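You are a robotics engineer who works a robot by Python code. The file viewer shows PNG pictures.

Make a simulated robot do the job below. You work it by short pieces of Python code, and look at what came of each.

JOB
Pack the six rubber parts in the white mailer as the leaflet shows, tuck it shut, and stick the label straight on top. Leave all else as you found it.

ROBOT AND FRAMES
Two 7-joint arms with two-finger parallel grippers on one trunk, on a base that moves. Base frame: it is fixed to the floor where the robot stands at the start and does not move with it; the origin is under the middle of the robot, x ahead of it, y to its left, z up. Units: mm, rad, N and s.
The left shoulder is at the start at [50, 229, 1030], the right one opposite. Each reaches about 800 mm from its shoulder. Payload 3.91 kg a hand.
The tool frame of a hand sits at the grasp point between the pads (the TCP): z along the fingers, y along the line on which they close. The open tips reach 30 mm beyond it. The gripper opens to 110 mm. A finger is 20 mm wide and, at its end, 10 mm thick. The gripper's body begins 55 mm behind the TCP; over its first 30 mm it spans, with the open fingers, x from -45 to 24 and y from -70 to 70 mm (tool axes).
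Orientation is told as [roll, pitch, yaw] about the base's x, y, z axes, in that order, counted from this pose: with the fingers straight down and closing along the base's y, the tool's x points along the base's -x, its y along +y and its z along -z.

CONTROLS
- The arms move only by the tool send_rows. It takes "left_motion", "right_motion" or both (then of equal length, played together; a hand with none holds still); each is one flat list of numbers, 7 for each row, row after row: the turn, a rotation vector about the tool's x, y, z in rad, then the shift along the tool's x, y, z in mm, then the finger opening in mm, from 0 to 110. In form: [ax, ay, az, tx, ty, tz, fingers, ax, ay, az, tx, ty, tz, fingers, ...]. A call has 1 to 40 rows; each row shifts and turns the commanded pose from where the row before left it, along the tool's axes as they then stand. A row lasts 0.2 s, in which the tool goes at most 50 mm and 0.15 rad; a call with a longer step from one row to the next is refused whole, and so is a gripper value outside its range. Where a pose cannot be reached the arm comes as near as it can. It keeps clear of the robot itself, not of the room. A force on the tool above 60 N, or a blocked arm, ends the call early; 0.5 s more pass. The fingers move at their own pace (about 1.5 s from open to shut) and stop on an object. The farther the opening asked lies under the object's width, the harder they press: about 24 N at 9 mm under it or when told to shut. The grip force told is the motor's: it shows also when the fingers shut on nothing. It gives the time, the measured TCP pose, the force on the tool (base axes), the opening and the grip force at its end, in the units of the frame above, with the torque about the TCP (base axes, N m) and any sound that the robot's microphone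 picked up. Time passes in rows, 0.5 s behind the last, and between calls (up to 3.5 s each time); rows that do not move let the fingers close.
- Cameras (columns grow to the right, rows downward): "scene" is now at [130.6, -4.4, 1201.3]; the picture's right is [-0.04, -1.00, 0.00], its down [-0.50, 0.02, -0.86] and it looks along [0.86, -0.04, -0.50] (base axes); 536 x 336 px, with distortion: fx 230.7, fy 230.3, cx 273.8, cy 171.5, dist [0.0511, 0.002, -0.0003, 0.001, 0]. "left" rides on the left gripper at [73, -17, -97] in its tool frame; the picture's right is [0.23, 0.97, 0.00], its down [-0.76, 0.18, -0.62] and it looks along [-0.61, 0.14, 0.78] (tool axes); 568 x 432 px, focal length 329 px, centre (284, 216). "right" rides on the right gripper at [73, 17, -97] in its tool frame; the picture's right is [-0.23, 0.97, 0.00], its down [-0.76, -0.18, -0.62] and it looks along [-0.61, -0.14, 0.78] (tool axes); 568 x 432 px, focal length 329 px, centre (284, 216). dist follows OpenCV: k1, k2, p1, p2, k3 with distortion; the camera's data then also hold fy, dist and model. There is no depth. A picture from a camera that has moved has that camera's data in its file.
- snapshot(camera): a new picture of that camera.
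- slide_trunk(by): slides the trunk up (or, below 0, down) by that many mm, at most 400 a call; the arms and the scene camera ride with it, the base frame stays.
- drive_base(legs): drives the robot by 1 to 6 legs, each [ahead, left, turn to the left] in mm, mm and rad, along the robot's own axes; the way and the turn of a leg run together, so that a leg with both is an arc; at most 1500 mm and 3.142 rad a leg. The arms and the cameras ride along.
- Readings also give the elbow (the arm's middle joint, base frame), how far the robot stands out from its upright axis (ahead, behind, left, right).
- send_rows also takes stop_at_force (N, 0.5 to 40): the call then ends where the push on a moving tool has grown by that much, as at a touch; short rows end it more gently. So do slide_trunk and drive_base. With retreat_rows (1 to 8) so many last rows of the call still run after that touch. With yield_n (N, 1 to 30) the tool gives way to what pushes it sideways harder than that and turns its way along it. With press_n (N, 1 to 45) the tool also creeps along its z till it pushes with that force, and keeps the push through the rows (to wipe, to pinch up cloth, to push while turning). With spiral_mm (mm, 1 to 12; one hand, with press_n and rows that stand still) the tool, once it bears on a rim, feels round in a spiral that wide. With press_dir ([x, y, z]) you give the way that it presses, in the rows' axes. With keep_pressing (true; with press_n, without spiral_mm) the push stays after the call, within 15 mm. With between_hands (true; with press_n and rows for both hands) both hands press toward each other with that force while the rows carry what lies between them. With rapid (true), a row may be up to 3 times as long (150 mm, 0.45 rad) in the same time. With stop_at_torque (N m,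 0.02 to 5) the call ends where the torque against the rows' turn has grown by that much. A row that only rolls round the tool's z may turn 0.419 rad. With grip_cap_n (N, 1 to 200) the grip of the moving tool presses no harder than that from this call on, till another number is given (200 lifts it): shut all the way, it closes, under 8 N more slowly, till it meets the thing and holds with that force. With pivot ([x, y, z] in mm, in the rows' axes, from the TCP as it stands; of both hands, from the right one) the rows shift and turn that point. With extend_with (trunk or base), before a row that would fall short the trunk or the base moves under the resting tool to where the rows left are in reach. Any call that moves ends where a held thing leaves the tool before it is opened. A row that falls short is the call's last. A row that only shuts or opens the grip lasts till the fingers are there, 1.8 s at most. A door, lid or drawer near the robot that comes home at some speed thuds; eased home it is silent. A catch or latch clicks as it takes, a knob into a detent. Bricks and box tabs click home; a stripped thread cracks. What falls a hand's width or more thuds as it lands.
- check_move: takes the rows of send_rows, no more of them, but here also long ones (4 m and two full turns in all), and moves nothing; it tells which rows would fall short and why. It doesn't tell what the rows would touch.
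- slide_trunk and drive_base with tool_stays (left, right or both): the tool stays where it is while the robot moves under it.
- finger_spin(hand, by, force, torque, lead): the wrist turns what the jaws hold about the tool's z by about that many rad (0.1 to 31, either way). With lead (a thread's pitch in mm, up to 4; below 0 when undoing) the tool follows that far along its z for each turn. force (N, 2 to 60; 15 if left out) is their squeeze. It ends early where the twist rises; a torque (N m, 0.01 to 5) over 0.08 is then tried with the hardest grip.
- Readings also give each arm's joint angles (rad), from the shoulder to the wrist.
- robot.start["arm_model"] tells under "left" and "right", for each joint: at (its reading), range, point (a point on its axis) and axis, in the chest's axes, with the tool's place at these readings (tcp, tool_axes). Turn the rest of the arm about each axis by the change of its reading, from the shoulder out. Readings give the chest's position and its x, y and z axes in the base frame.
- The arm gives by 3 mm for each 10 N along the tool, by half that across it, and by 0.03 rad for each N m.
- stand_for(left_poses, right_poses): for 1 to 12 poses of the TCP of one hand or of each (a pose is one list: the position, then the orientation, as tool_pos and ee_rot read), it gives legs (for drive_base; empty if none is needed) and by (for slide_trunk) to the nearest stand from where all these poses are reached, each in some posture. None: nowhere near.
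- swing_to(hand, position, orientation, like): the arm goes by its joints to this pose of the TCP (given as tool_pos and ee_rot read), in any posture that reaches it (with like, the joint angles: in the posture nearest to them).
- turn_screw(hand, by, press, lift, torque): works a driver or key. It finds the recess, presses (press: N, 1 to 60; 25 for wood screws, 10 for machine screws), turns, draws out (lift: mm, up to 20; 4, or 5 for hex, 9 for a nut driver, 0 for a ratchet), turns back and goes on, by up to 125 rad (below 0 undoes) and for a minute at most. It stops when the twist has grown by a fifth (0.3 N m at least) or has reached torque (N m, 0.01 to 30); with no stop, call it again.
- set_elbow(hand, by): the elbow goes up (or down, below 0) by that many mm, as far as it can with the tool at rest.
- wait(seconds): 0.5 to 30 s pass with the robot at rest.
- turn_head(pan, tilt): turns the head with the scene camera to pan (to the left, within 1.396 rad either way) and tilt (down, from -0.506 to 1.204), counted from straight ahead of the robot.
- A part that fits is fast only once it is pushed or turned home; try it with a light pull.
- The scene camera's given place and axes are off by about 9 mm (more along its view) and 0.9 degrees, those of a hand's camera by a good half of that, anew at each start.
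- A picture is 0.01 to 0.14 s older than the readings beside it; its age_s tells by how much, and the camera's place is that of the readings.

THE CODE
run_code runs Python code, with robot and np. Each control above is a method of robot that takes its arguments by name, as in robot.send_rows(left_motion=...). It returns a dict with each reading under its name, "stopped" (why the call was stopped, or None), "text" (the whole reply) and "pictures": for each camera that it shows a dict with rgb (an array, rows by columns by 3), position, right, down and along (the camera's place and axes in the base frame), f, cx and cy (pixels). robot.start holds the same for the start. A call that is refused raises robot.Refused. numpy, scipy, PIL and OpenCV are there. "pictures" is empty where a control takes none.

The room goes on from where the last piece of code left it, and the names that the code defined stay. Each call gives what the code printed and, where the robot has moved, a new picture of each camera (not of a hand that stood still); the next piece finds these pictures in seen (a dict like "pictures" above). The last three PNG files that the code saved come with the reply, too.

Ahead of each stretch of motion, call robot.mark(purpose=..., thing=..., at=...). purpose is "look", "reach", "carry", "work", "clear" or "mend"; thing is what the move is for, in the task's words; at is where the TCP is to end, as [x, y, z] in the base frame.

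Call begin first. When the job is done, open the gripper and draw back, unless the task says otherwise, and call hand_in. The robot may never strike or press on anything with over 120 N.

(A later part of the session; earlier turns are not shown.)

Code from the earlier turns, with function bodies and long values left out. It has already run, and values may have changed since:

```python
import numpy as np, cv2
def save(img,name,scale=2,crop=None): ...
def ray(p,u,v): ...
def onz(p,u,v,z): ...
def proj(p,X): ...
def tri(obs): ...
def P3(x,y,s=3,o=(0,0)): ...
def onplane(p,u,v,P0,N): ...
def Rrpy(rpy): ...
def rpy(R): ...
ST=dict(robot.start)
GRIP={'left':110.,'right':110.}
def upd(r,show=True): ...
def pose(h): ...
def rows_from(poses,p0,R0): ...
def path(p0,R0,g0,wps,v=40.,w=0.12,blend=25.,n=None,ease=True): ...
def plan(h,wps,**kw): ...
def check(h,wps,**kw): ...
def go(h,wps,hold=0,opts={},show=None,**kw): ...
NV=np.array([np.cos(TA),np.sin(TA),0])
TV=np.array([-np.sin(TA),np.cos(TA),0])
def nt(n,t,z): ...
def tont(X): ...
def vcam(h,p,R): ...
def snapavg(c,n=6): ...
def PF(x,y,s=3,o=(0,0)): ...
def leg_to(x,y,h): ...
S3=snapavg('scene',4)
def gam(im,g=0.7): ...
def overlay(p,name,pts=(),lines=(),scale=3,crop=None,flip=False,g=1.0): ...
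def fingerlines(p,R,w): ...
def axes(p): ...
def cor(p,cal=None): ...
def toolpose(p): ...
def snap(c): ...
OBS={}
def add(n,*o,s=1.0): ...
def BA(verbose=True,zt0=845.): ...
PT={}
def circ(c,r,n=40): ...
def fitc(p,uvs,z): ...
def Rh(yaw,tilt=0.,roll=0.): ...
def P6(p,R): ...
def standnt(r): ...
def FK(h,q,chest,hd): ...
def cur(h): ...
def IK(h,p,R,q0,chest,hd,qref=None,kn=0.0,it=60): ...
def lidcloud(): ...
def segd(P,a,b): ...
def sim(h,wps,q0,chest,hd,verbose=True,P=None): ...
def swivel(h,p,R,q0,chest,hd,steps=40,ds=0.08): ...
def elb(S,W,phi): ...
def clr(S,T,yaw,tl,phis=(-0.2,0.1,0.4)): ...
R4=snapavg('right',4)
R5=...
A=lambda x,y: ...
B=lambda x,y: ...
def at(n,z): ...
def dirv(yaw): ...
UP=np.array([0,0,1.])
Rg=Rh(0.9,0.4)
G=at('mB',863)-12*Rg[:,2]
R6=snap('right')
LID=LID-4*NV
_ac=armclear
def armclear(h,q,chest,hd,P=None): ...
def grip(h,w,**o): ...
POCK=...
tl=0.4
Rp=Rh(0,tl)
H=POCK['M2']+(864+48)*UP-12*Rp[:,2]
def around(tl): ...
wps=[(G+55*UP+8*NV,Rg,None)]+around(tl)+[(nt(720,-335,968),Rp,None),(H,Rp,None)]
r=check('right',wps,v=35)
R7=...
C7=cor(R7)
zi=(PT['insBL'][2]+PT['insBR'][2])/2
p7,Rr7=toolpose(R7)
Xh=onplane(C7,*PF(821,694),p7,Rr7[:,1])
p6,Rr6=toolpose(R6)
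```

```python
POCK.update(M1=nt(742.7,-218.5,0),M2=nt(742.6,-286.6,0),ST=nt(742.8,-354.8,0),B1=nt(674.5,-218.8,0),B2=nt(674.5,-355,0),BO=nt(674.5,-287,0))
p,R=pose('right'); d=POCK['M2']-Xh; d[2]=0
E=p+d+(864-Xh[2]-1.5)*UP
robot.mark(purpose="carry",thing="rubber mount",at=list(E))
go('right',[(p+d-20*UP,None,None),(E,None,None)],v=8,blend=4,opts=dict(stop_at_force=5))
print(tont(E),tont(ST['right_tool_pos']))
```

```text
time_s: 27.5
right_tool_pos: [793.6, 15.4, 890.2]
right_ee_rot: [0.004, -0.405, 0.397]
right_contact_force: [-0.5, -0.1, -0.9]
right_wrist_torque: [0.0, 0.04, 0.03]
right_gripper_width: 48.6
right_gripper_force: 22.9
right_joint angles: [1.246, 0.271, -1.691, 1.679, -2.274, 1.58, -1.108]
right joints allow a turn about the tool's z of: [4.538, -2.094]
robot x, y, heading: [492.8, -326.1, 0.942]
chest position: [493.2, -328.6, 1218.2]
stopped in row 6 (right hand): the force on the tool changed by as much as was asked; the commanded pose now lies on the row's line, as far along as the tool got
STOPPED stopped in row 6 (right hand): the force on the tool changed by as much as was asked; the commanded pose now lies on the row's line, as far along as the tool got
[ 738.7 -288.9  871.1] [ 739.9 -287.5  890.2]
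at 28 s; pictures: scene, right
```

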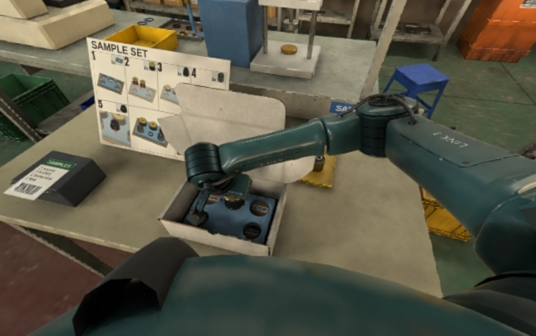

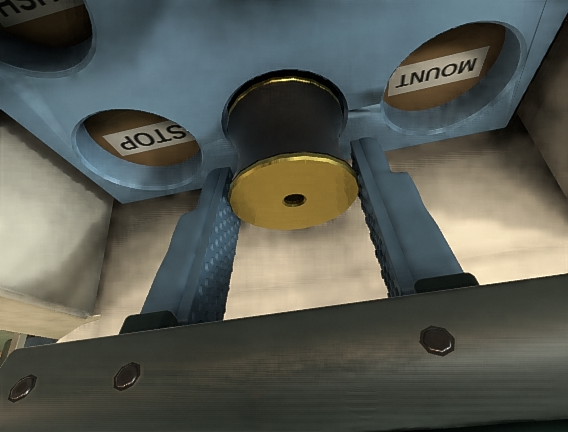

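```python
R8=snapavg('right',4); C8=cor(R8)
p8,Rr8=toolpose(R8)
Xh=onplane(C8,*PF(821,694),p8,Rr8[:,1]); print(tont(Xh))
overlay(C8,'a.png',lines=[circ(POCK[k]+840.2*UP,27.3 if k in('M1','M2','ST') else 23) for k in POCK]+[circ(Xh-39*UP,25)],scale=3,flip=True,g=0.6)
save(gam(R8['rgb'][::-1,::-1],0.5),'b.png',10,(200,250,360,380))
```

```text
[ 742.7 -286.5  880.3]
at 28 s; pictures: a.png, b.png
```

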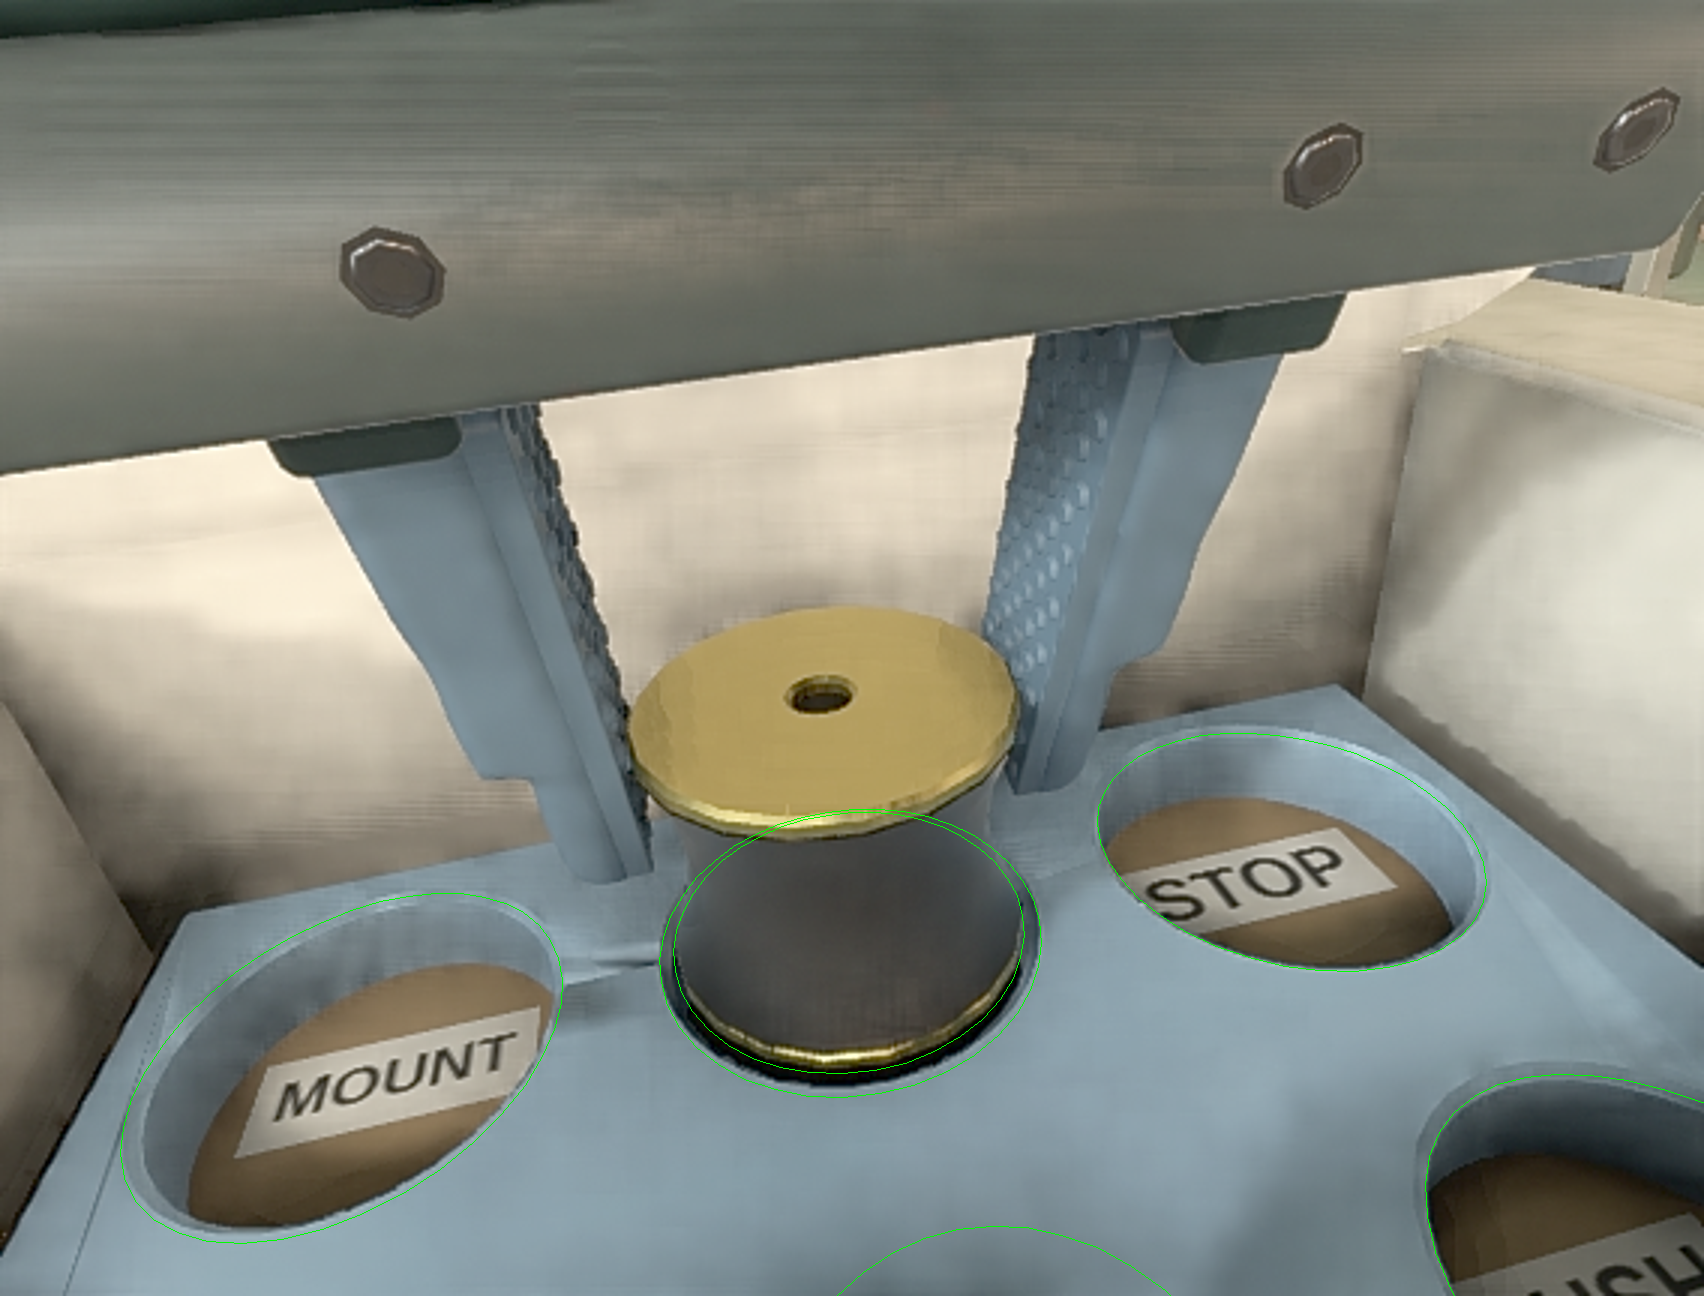

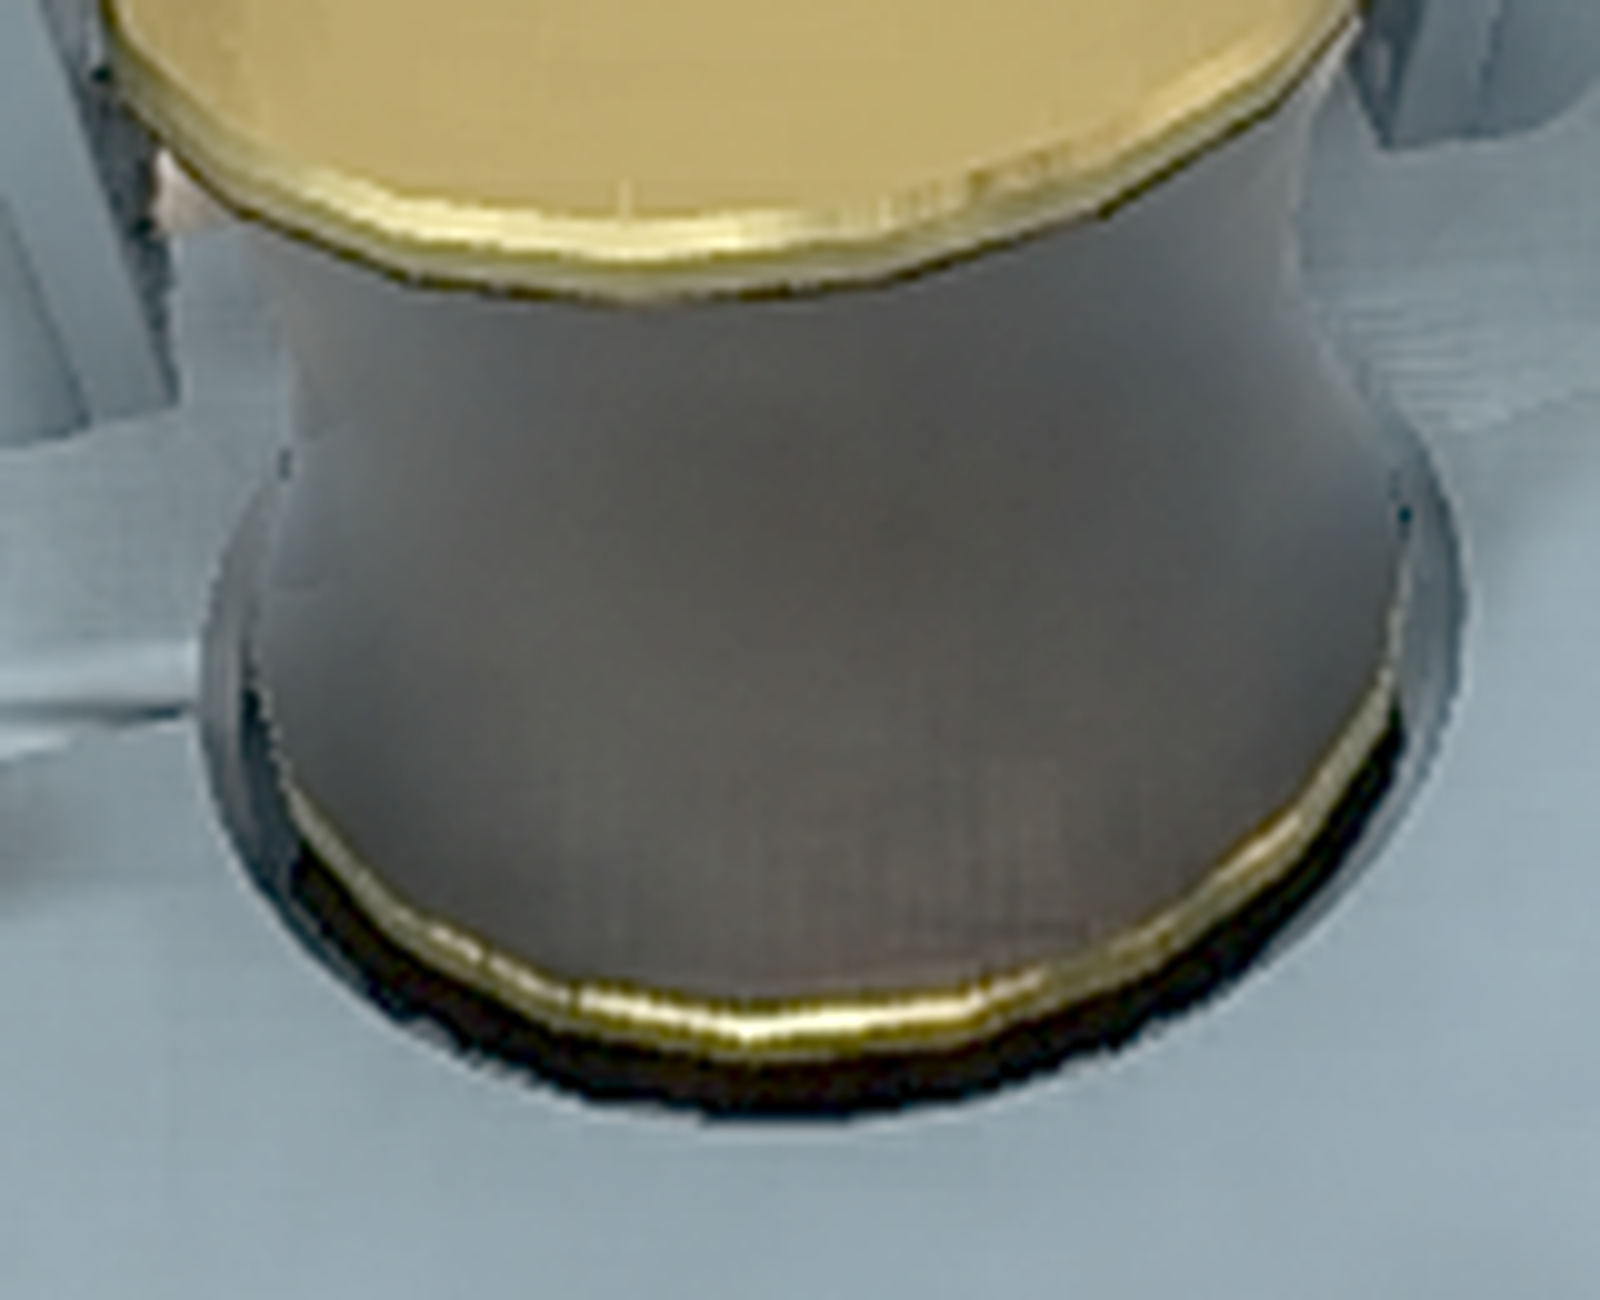

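```python
p,R=pose('right'); dn=[float(a) for a in R.T@(-UP)]
robot.mark(purpose="work",thing="rubber mount",at=list(p-16*UP))
r=upd(robot.send_rows(right_motion=[0,0,0,0,0,0,39]*6,press_n=8,press_dir=dn),'right')
print(tont(ST['right_tool_pos']),r['stopped'])
save(gam(snap('right')['rgb'][::-1,::-1],0.6),'a.png',3)
```

```text
time_s: 29.0
right_tool_pos: [791.2, 15.2, 876.1]
right_ee_rot: [0.006, -0.405, 0.397]
right_contact_force: [0.6, -1.4, 9.0]
right_mean force: [0.21, -0.06, 0.56]
right_wrist_torque: [-0.13, 0.17, 0.01]
right_gripper_width: 48.6
right_gripper_force: 23.1
right_joint angles: [1.225, 0.262, -1.709, 1.651, -2.295, 1.552, -1.108]
right joints allow a turn about the tool's z of: [4.538, -2.094]
robot x, y, heading: [492.8, -326.1, 0.942]
chest position: [493.4, -331.1, 1219.0]
[ 737.6 -286.7  876.1] None
at 29 s; pictures: scene, right, a.png
```

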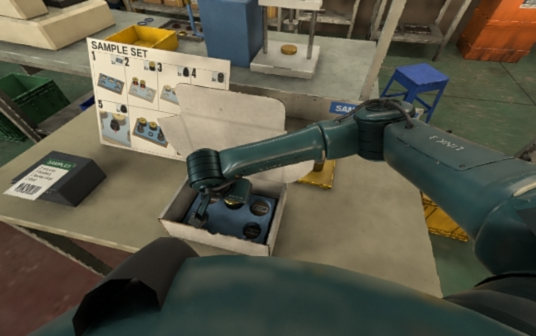

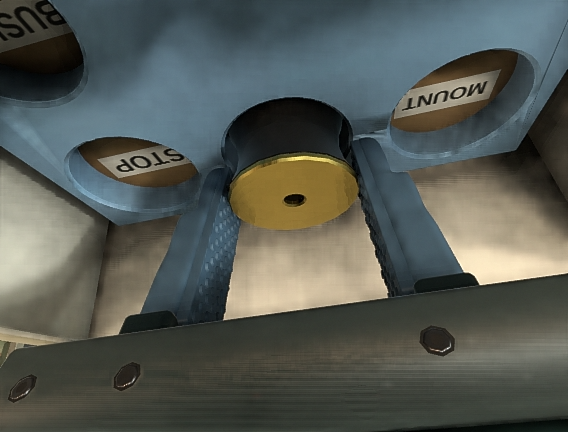

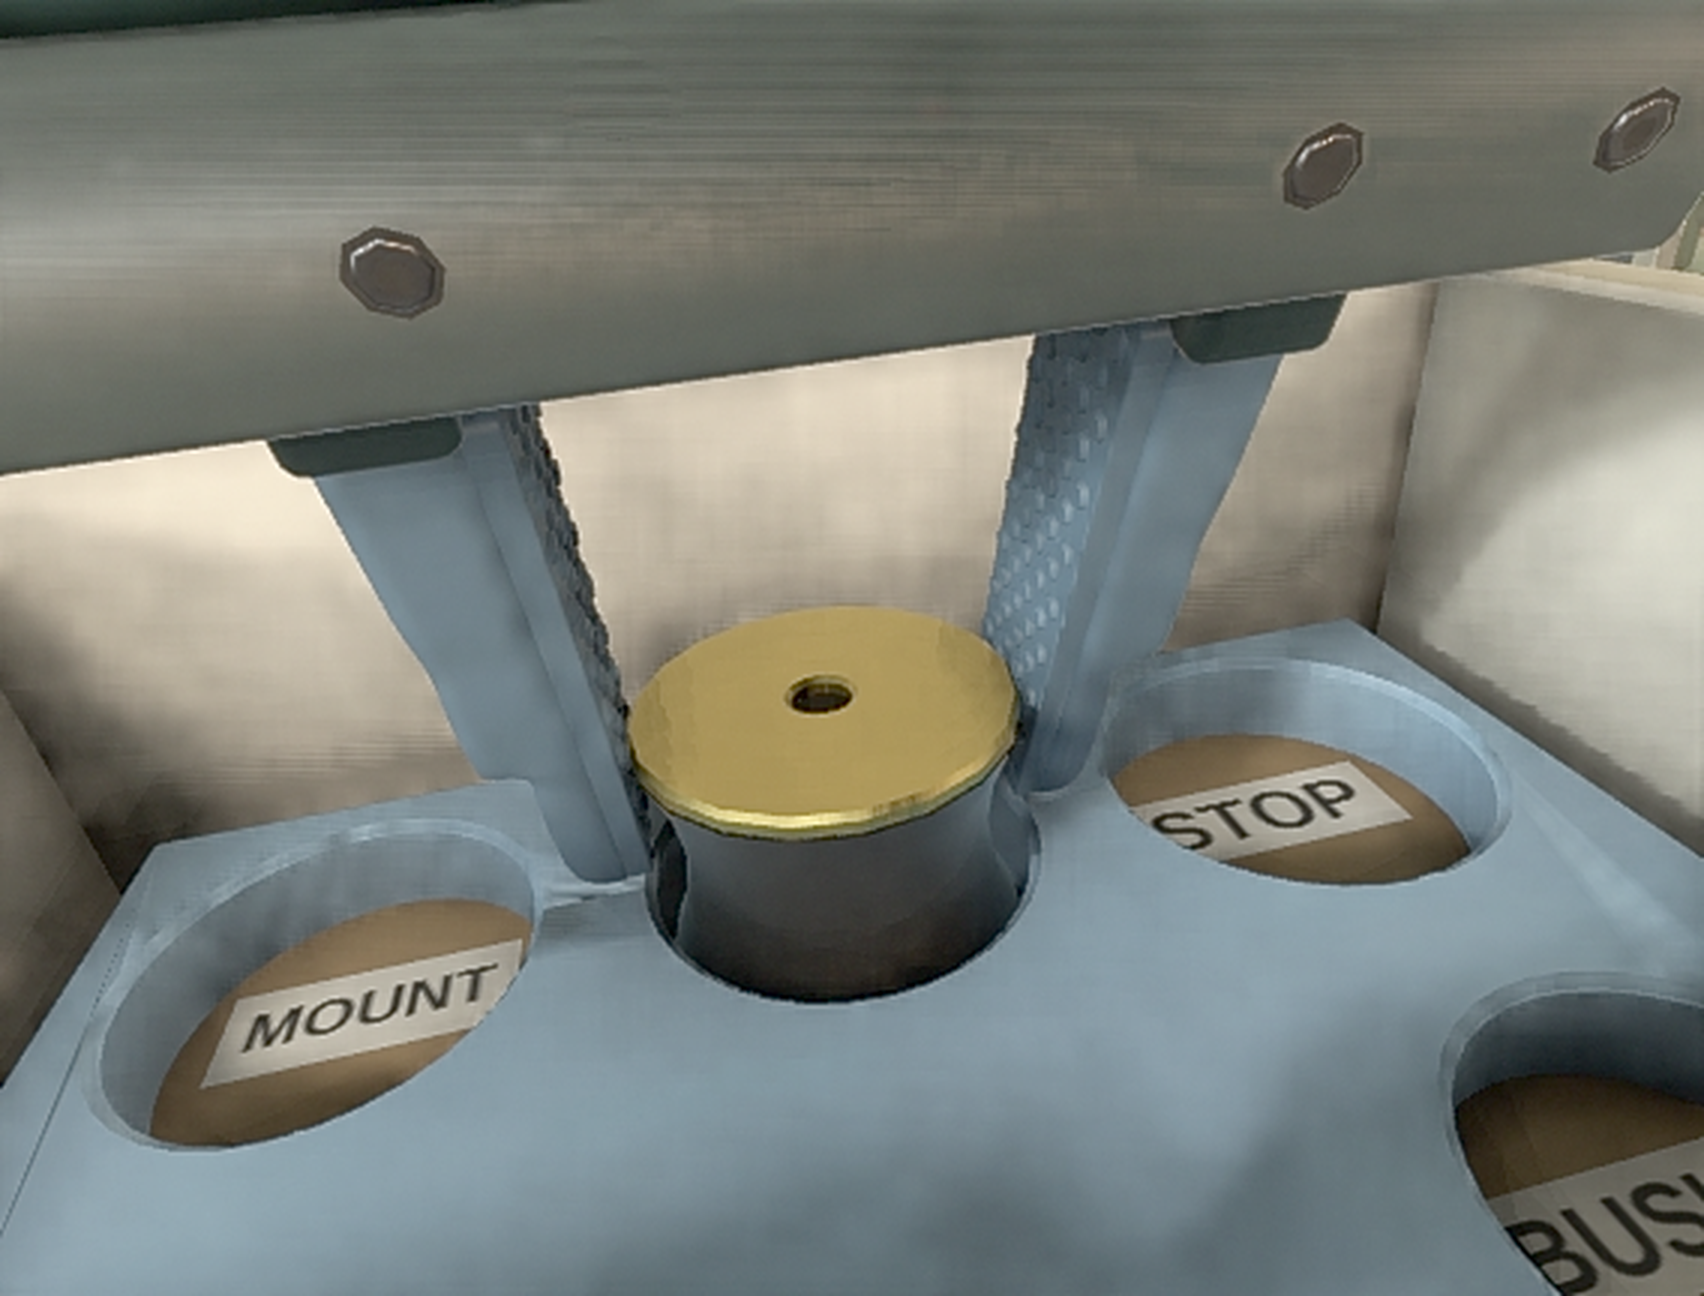

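```python
def back(tl,g): return [(p,R,g) for p,R,_ in around(tl)[::-1]]
def release_and(h,w,wps,**kw):
    """open first (short rows), then flow into the path in the same call"""
    p0,R0=pose(h); GRIP[h]=w
    rows,ps=plan(h,wps,**kw); rows=[0,0,0,0,0,0,float(w)]+rows
    c=robot.check_move(**{h+'_motion':rows}); print(len(ps),c['text'])
    return rows if 'every row' in c['text'] else None
def run(h,rows,**o):
    r=robot.send_rows(**{h+'_motion':rows},**o); GRIP[h]=rows[-1]; upd(r,h)
    if r['stopped']: print('STOPPED',r['stopped'])
    print(tont(ST[h+'_tool_pos'])); return r
p,R=pose('right')
Rg=Rh(0.7,0.43); G=at('mA',863)-12*Rg[:,2]
w1=[(p+45*UP-6*NV,None,57),(nt(720,-340,970),Rh(0,0.4),60)]+back(0.41,66)[:3]
w2=[(nt(935,-485,985),Rh(0.75,0.43),66),(nt(968,-390,950),Rg,66),(G-12*dirv(0.7)+42*UP,Rg,66)]
sim('right',w1+w2+[(G,Rg,66)],*cur('right'))
rows=release_and('right',57,w1+w2,v=38)
```

```text
[ 731.6 -286.7  921.1] err 0 0.00 [1.29, 0.26, -1.65, 1.72, -2.22, 1.64, -1.1] elbow [ 774.4 -561.9 1133.8] {'upper': 68, 'fore': 27, 'wrist': 57, 'hand': 47, 'body': 42, 'cam': 141, 'part': 25, 'fing': 34}
Traceback (most recent call last):
  File "code31", line 17, in <module>
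    sim('right',w1+w2+[(G,Rg,66)],*cur('right'))
    ~~~^^^^^^^^^^^^^^^^^^^^^^^^^^^^^^^^^^^^^^^^^
  File "code17", line 45, in sim
    for pp,RR,g in path(p,R,0,[(w[0],w[1],0)],ease=False):
                   ~~~~^^^^^^^^^^^^^^^^^^^^^^^^^^^^^^^^^^
  File "code7", line 29, in path
    T.append(T[-1]+max(np.linalg.norm(P[i]-P[i-1])/v,Rot.from_matrix(Rs[i-1].T@Rs[i]).magnitude()/w,1e-3))
                                                                     ^^^^^^^^^
AttributeError: 'NoneType' object has no attribute 'T'
at 29 s; pictures: none, as the robot has not moved
```

```python
w1[0]=(w1[0][0],R,57)
sim('right',w1+w2+[(G,Rg,66)],*cur('right'))
rows=release_and('right',57,w1+w2,v=38)
```

```text
[ 731.6 -286.7  921.1] err 0 0.00 [1.29, 0.27, -1.65, 1.73, -2.23, 1.64, -1.1] elbow [ 774.6 -562.4 1133.9] {'upper': 68, 'fore': 27, 'wrist': 57, 'hand': 48, 'body': 42, 'cam': 141, 'part': 25, 'fing': 34}
[ 720. -340.  970.] err 0 0.00 [1.35, 0.41, -1.6, 2.0, -2.14, 1.76, -1.03] elbow [ 791.3 -603.1 1155.3] {'upper': 95, 'fore': 35, 'wrist': 67, 'hand': 56, 'body': 51, 'cam': 150, 'part': 34, 'fing': 43}
[ 724. -440.  995.] err 0 0.00 [1.39, 0.77, -1.59, 2.36, -2.14, 1.74, -1.14] elbow [ 797.1 -710.6 1176.4] {'upper': 148, 'fore': 64, 'wrist': 78, 'hand': 60, 'body': 52, 'cam': 152, 'part': 33, 'fing': 39}
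[ 772. -530. 1020.] err 0 0.00 [1.46, 1.26, -1.56, 2.48, -2.08, 1.5, -1.65] elbow [ 740.5 -850.1 1206.5] {'upper': 257, 'fore': 106, 'wrist': 87, 'hand': 55, 'body': 45, 'cam': 129, 'part': 16, 'fing': 19}
[ 850. -545. 1018.] err 0 0.00 [1.47, 1.37, -1.56, 2.24, -1.98, 1.27, -2.16] elbow [ 720.  -874.7 1210.8] {'upper': 324, 'fore': 132, 'wrist': 135, 'hand': 63, 'body': 32, 'cam': 104, 'part': 47, 'fing': 23}
[ 935. -485.  985.] err 0 0.00 [1.43, 1.12, -1.58, 1.81, -1.89, 1.07, -2.57] elbow [ 763.2 -814.6 1196.7] {'upper': 296, 'fore': 112, 'wrist': 91, 'hand': 65, 'body': 28, 'cam': 67, 'part': 82, 'fing': 51}
[ 968. -390.  950.] err 0 0.00 [1.39, 0.78, -1.6, 1.47, -1.94, 1.04, -2.5] elbow [ 796.2 -715.4 1175.5] {'upper': 220, 'fore': 72, 'wrist': 43, 'hand': 74, 'body': 63, 'cam': 38, 'part': 134, 'fing': 101}
[ 963.1 -329.5  915.9] err 0 0.00 [1.34, 0.58, -1.62, 1.28, -1.98, 1.0, -2.46] elbow [ 797.2 -654.  1156.2] {'upper': 159, 'fore': 45, 'wrist': 34, 'hand': 64, 'body': 79, 'cam': 39, 'part': 149, 'fing': 116}
[ 972.3 -321.8  873.9] err 0 0.00 [1.27, 0.5, -1.63, 1.12, -1.98, 0.92, -2.52] elbow [ 790.9 -633.5 1135.3] {'upper': 131, 'fore': 35, 'wrist': 39, 'hand': 68, 'body': 83, 'cam': 43, 'part': 154, 'fing': 121}
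20 every row is in reach
at 29 s; pictures: scene
```

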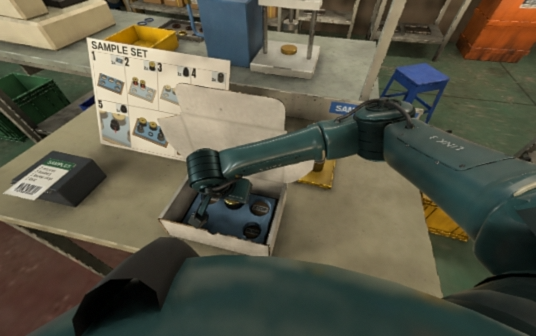

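```python
robot.mark(purpose="reach",thing="second rubber mount",at=list(G))
run('right',rows); print(tont(w2[-1][0]),np.round(rpy(Rg),3).tolist())
Ra=snap('right'); overlay(cor(Ra),'a.png',lines=[circ(at('mA',864),25)],scale=2,flip=True,g=0.7)
save(gam(snap('scene')['rgb']),'b.png',6,(140,70,350,270))
```

```text
time_s: 34.0
right_tool_pos: [1018.3, 58.6, 912.2]
right_ee_rot: [-0.005, -0.428, 1.088]
right_contact_force: [-0.3, 0.3, 0.7]
right_wrist_torque: [-0.02, 0.03, -0.01]
right_gripper_width: 65.8
right_gripper_force: 0.0
right_joint angles: [1.337, 0.585, -1.616, 1.283, -1.986, 1.004, -2.459]
right joints allow a turn about the tool's z of: [5.934, -0.524]
robot x, y, heading: [492.8, -326.1, 0.942]
chest position: [493.0, -329.2, 1215.9]
[ 964.1 -332.9  912.2]
[ 963.1 -329.5  915.9] [0.0, -0.43, 1.09]
at 34 s; pictures: scene, right, a.png, b.png
```

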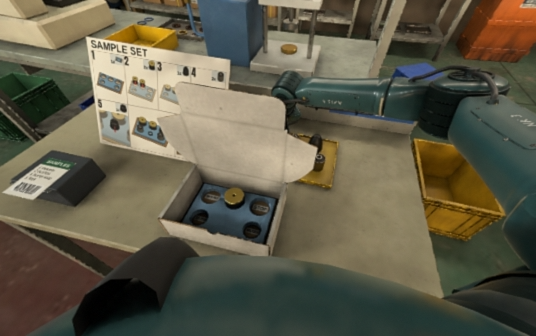

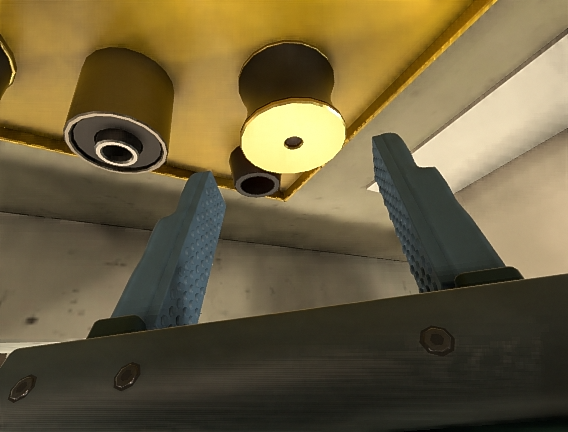

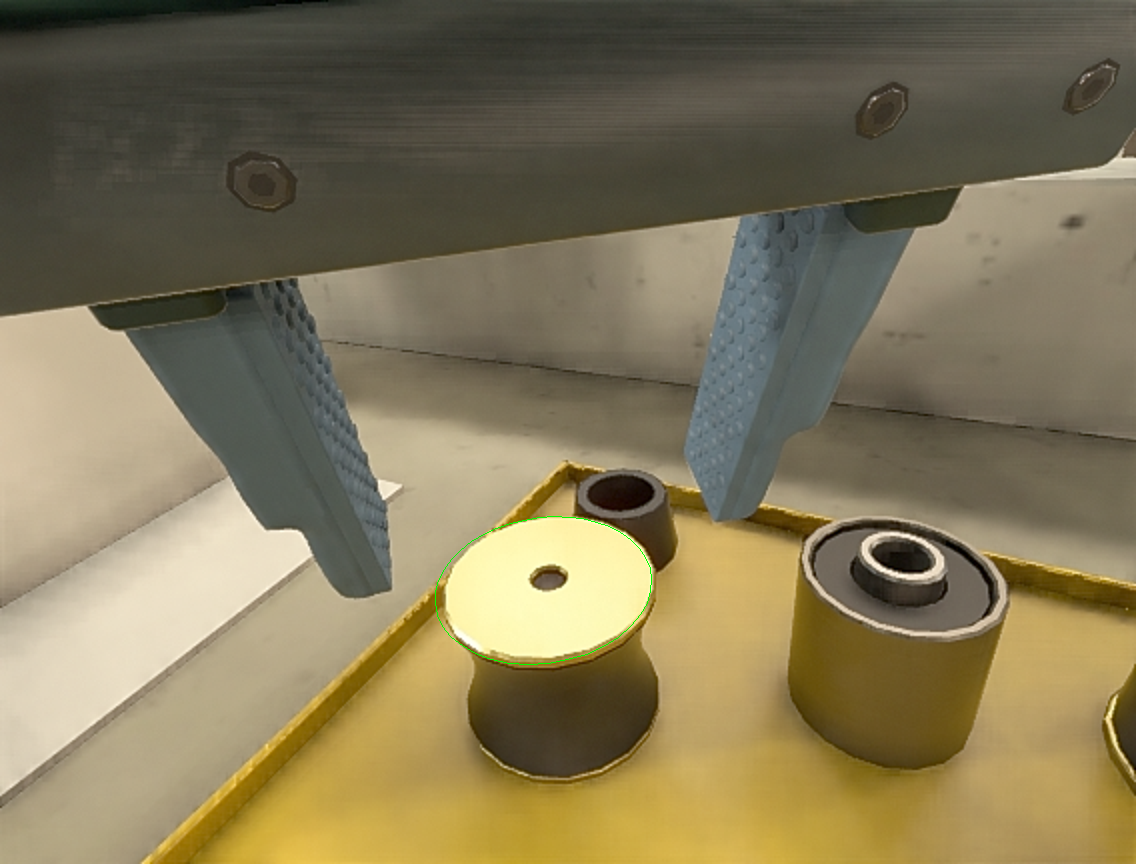

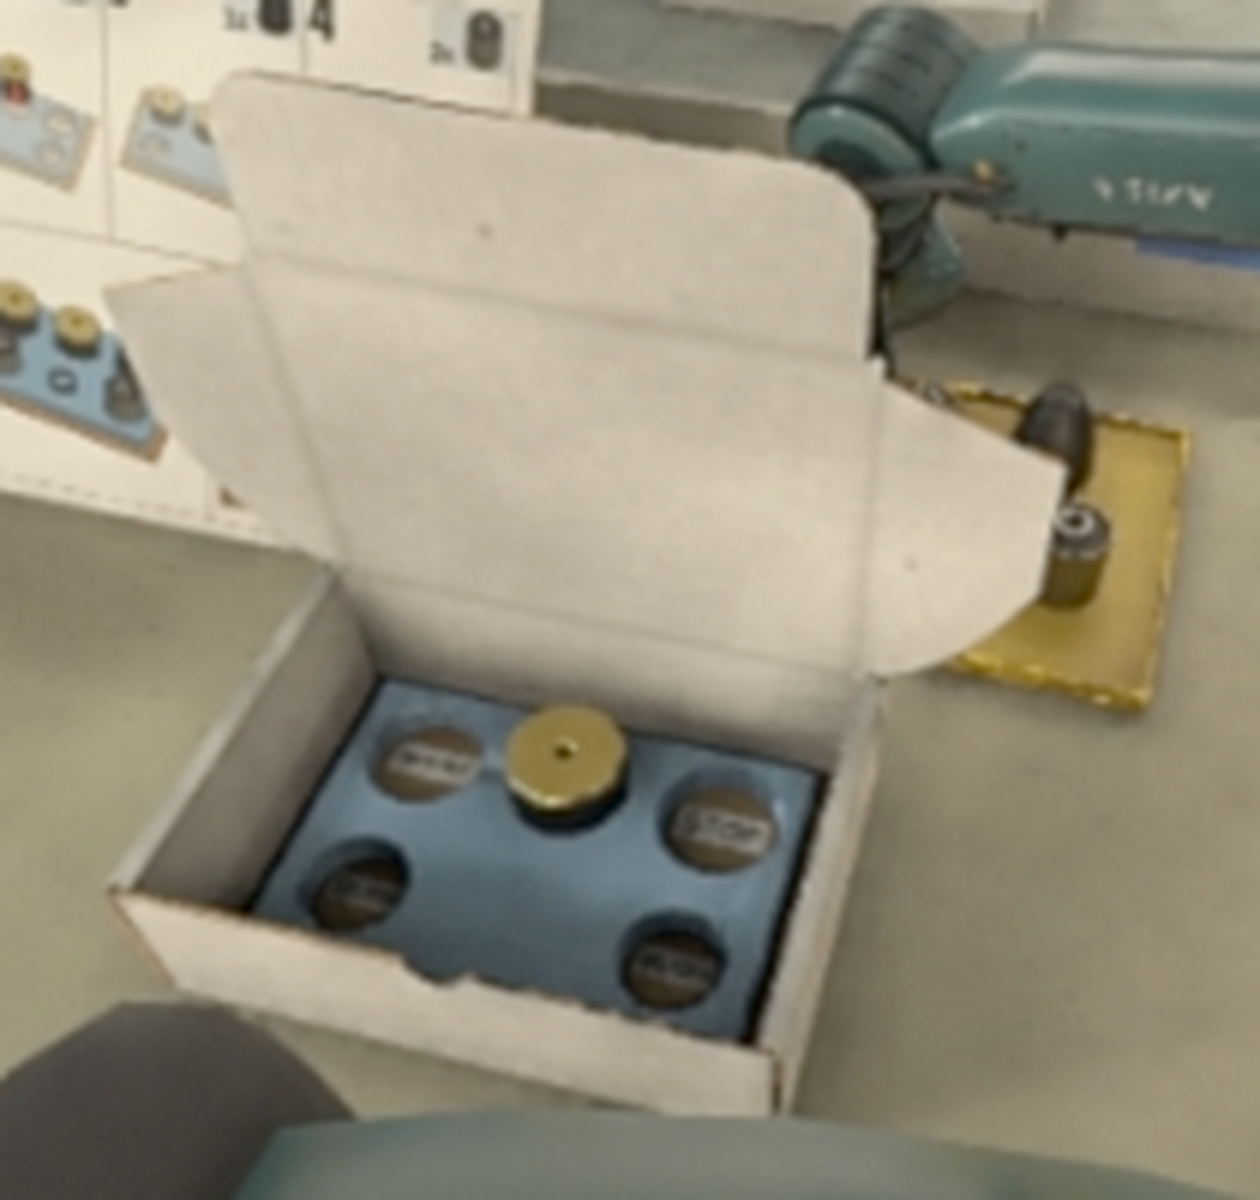

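```python
def pick_and_carry(G,Rg,gopen,gshut,wmin,wmax,wps,thing,dest,v=35):
    robot.mark(purpose="reach",thing=thing,at=list(G))
    go('right',[(G,Rg,gopen)],v=16,show=False); print('at',tont(ST['right_tool_pos']),'want',tont(G),ST['right_contact_force'])
    pic=snap('right')
    r=check('right',wps,v=v)
    grip('right',gshut)
    if 'every row' in r['text'] and wmin<ST['right_gripper_width']<wmax:
        robot.mark(purpose="carry",thing=thing,at=list(dest))
        go('right',wps,v=v)
        print(tont(wps[-1][0]),tont(ST['right_tool_pos']),armclear('right',*cur('right')))
    return pic
tl=0.43; Rp=Rh(0,tl); H=POCK['M1']+(864+30)*UP-12*Rp[:,2]
wps=[(G+52*UP-6*dirv(0.7),Rg,None),(nt(962,-400,965),Rg,None)]+[(nt(925,-490,990),Rh(0.7,tl),None)]+around(tl)[1:]+[(nt(718,-320,975),Rp,None),(H+45*UP-8*NV,Rp,None),(H,Rp,None)]
sim('right',wps,*cur('right'))
G=G-0.5*TV
Rb=pick_and_carry(G,Rg,66,39,44,52,wps,"second rubber mount",H-30*UP)
R9=snapavg('right',4); C9=cor(R9)
def pockets(): return [circ(POCK[k]+840.2*UP,{'M1':27.3,'M2':27.3,'ST':28.2}.get(k,23)) for k in POCK if k!='BO']
overlay(C9,'a.png',lines=pockets(),scale=3,flip=True,g=0.6)
```

```text
[ 967.7 -325.7  925.9] err 0 0.00 [1.36, 0.57, -1.6, 1.27, -1.96, 1.02, -2.48] elbow [ 798.6 -650.7 1158.5] {'upper': 158, 'fore': 48, 'wrist': 38, 'hand': 68, 'body': 83, 'cam': 43, 'part': 154, 'fing': 121}
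[ 962. -400.  965.] err 0 0.00 [1.41, 0.83, -1.59, 1.54, -1.93, 1.08, -2.49] elbow [ 794.5 -728.8 1180.5] {'upper': 185, 'fore': 55, 'wrist': 36, 'hand': 66, 'body': 77, 'cam': 40, 'part': 148, 'fing': 115}
[ 925. -490.  990.] err 0 0.00 [1.44, 1.15, -1.58, 1.87, -1.92, 1.11, -2.49] elbow [ 759.1 -820.6 1196.8] {'upper': 258, 'fore': 75, 'wrist': 49, 'hand': 74, 'body': 48, 'cam': 33, 'part': 114, 'fing': 80}
[ 850. -545. 1018.] err 0 0.00 [1.48, 1.38, -1.56, 2.25, -2.0, 1.26, -2.15] elbow [ 716.9 -876.4 1208.7] {'upper': 309, 'fore': 113, 'wrist': 100, 'hand': 64, 'body': 27, 'cam': 68, 'part': 73, 'fing': 47}
[ 772. -530. 1020.] err 0 0.00 [1.47, 1.27, -1.57, 2.5, -2.1, 1.5, -1.64] elbow [ 738.8 -850.9 1204.8] {'upper': 315, 'fore': 133, 'wrist': 129, 'hand': 63, 'body': 32, 'cam': 111, 'part': 36, 'fing': 19}
[ 724. -440.  995.] err 0 0.00 [1.41, 0.77, -1.61, 2.38, -2.15, 1.75, -1.12] elbow [ 797.9 -708.5 1176.4] {'upper': 215, 'fore': 104, 'wrist': 88, 'hand': 56, 'body': 46, 'cam': 130, 'part': 15, 'fing': 20}
[ 718. -320.  975.] err 0 0.00 [1.38, 0.35, -1.6, 1.95, -2.14, 1.78, -1.02] elbow [ 788.  -580.9 1157.9] {'upper': 102, 'fore': 43, 'wrist': 84, 'hand': 62, 'body': 55, 'cam': 154, 'part': 35, 'fing': 41}
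[ 729.7 -218.5  949.9] err 0 0.00 [1.36, 0.06, -1.62, 1.48, -2.17, 1.67, -1.17] elbow [ 751.3 -500.5 1149.7] {'upper': 46, 'fore': 21, 'wrist': 67, 'hand': 55, 'body': 48, 'cam': 148, 'part': 29, 'fing': 39}
[ 737.7 -218.5  904.9] err 0 0.00 [1.29, 0.05, -1.67, 1.4, -2.23, 1.58, -1.18] elbow [ 745.8 -501.7 1128.8] {'upper': 43, 'fore': 20, 'wrist': 58, 'hand': 47, 'body': 40, 'cam': 140, 'part': 21, 'fing': 31}
at [ 971.1 -321.7  872.3] want [ 972.3 -322.3  873.9] [1.0, -0.7, -0.4]
25 every row is in reach
grip 48.2 23.1 [-0.2, -1.1, 0.9] None
time_s: 41.6
right_tool_pos: [765.7, 79.4, 905.0]
right_ee_rot: [-0.002, -0.435, 0.394]
right_contact_force: [-0.2, -1.8, -1.1]
right_wrist_torque: [0.04, 0.02, 0.01]
right_gripper_width: 48.2
right_gripper_force: 23.2
right_joint angles: [1.297, 0.052, -1.679, 1.4, -2.229, 1.569, -1.176]
right joints allow a turn about the tool's z of: [4.538, -1.92]
robot x, y, heading: [492.8, -326.1, 0.942]
chest position: [493.1, -329.1, 1216.4]
[ 737.7 -218.5  904.9] [ 738.4 -217.7  905. ] {'upper': 44, 'fore': 22, 'wrist': 58, 'hand': 47, 'body': 39, 'cam': 139, 'part': 20, 'fing': 30}
at 42 s; pictures: scene, right, a.png
```

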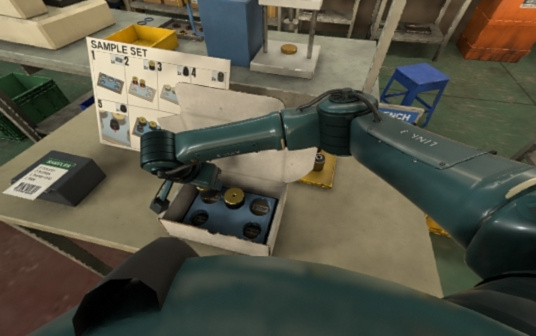

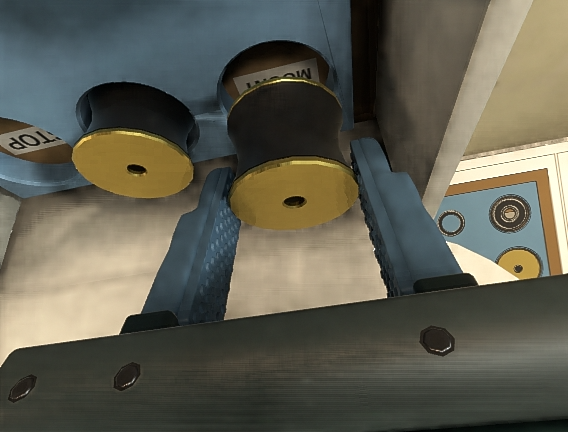

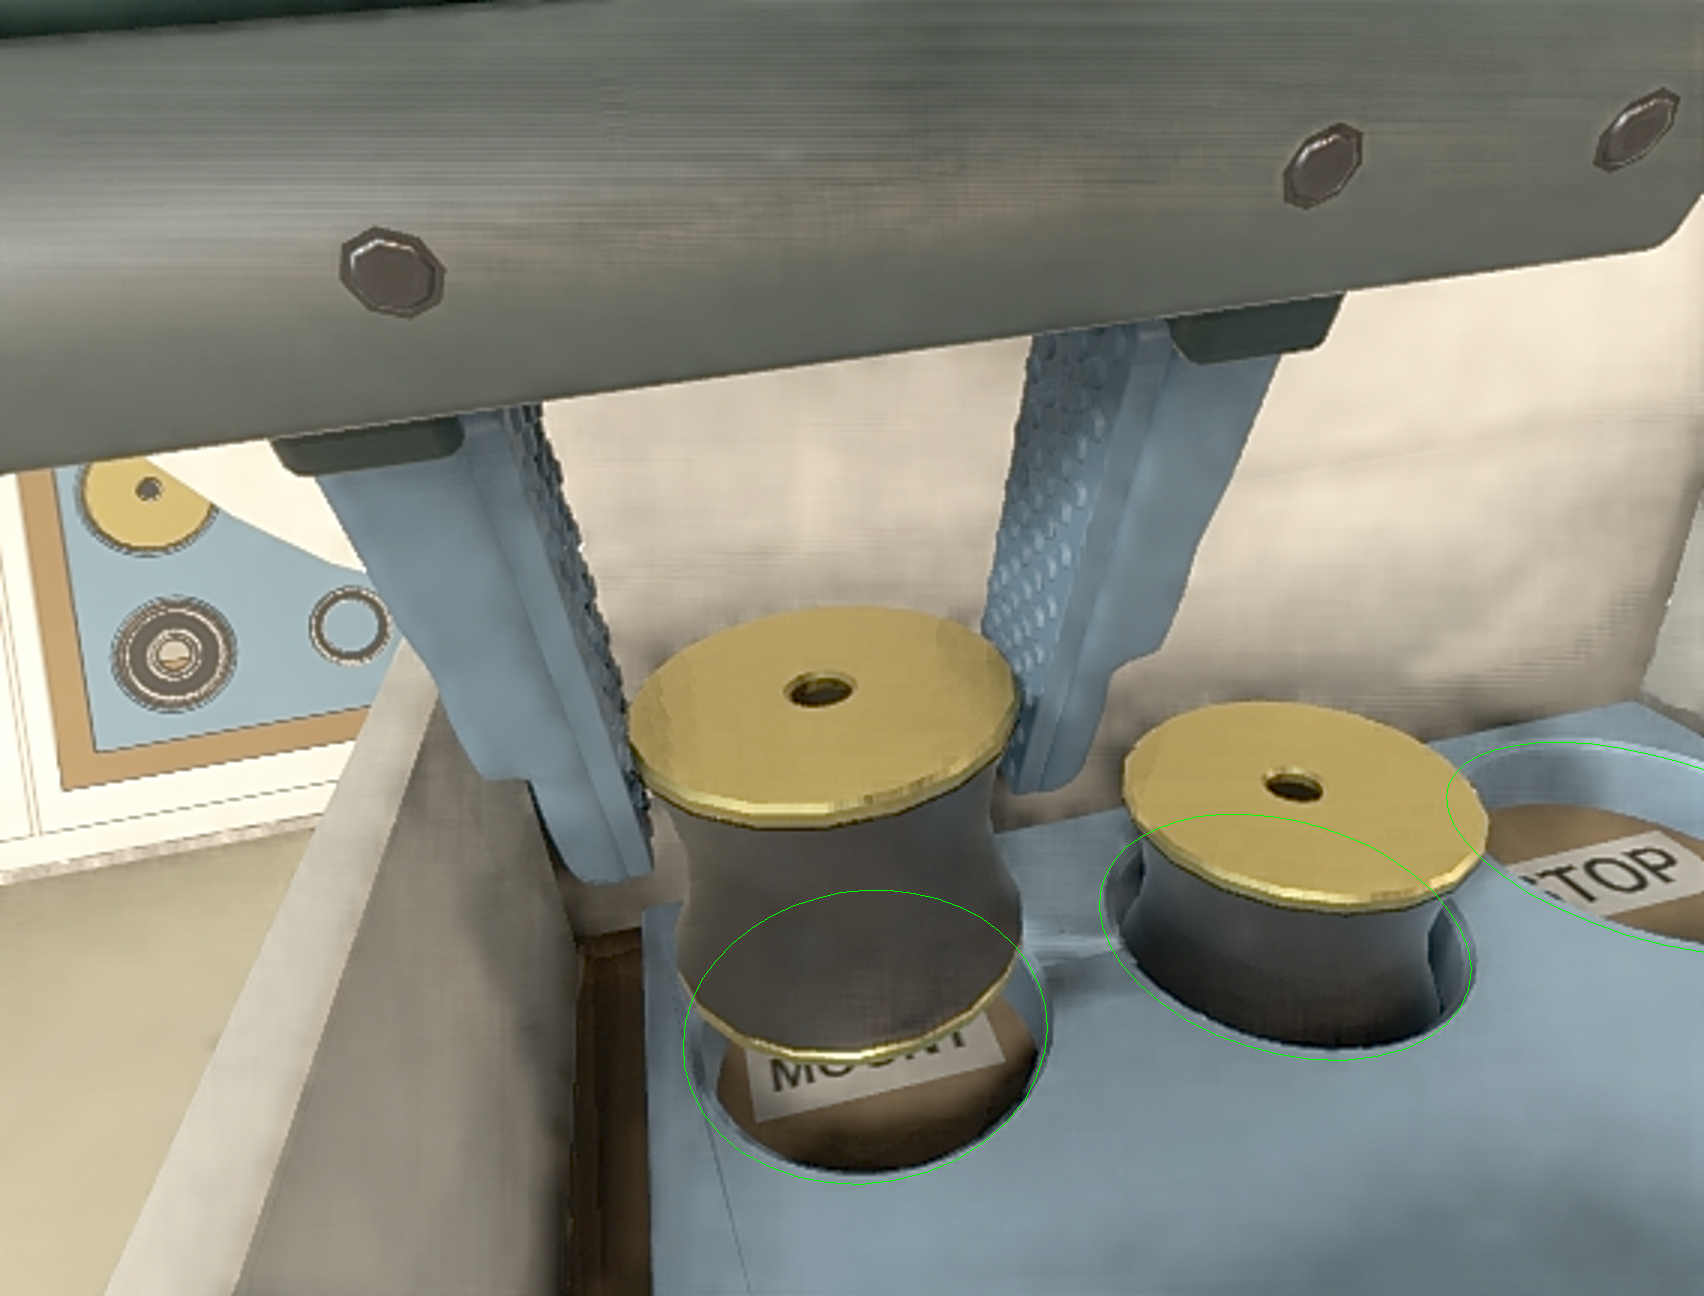

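```python
def fitcr(p,uvs,r,z0):
    """horizontal circle of known radius: solve centre incl. height"""
    from scipy.optimize import brentq
    z=brentq(lambda z:fitc(p,uvs,z)[1]-r,z0-25,z0+25); return fitc(p,uvs,z)
pk=[PF(*a) for a in[(690,1040),(705,1105),(760,1158),(850,1180),(950,1160),(1025,1095),(1053,1020),(1040,965)]]
print('pocket',[ (tont(c),round(2*r_,1),e_) for c,r_,e_ in [fitc(C9,pk,840.2),fitcr(C9,pk,27.4,840)]])
p9,Rr9=toolpose(R9); Xh=onplane(C9,*PF(819,689),p9,Rr9[:,1]); print('hole',Rr9.T@(Xh-p9),tont(Xh))
bt=[PF(*a) for a in[(682,985),(720,1030),(775,1058),(840,1066),(910,1052),(975,1015),(1018,955)]]
c,r_,e_=fitc(C9,bt,Xh[2]-39); print('base',tont(c),2*r_,e_)
print('M2 hole',tont(onz(C9,*PF(1293,784),865)))
for uv in[(235,1290),(330,1010),(440,695)]: print('wall inner',tont(onz(C9,*PF(*uv),897)))
for uv in[(105,1290),(250,990),(410,640)]: print('wall outer',tont(onz(C9,*PF(*uv),897)))
for uv in[(578,1000),(565,1280),(582,938)]: print('wall foot',tont(onz(C9,*PF(*uv),825)))
for uv in[(643,912),(651,1290),(1635,702)]: print('insert',tont(onz(C9,*PF(*uv),840.2)))
overlay(C9,'a.png',lines=[circ(fitc(C9,pk,840.2)[0],27.4),circ(Xh-39*UP,25),circ(Xh,25)],scale=8,crop=(200,190,380,410),flip=True,g=0.55)
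```

```text
pocket [(array([ 743.4, -219.4,  840.2]), np.float64(55.1), array([-0.4,  0.1,  0.4,  0.1, -0. , -0.6,  0. ,  0.4])), (array([ 742.9, -219.3,  840.8]), np.float64(54.8), array([-0.4,  0.1,  0.4,  0.1, -0. , -0.6,  0. ,  0.4]))]
hole [-1.7 -0.   9.5] [ 743.8 -217.8  896.7]
base [ 744.1 -217.9  857.7] 49.48400618700017 [ 0.1 -0.2  0.1  0.2 -0.  -0.1  0.1]
M2 hole [ 744.6 -288.1  865. ]
wall inner [ 681.5 -168.6  897. ]
wall inner [ 704.9 -168.7  897. ]
wall inner [ 759.8 -169.3  897. ]
wall outer [ 683.8 -160.1  897. ]
wall outer [ 709.4 -161.   897. ]
wall outer [ 779.7 -161.9  897. ]
wall foot [ 774.  -171.6  825. ]
wall foot [ 723.7 -171.6  825. ]
wall foot [ 789.9 -171.8  825. ]
insert [ 775.8 -186.   840.2]
insert [ 709.9 -185.5  840.2]
insert [ 776.2 -389.7  840.2]
at 42 s; pictures: a.png
```

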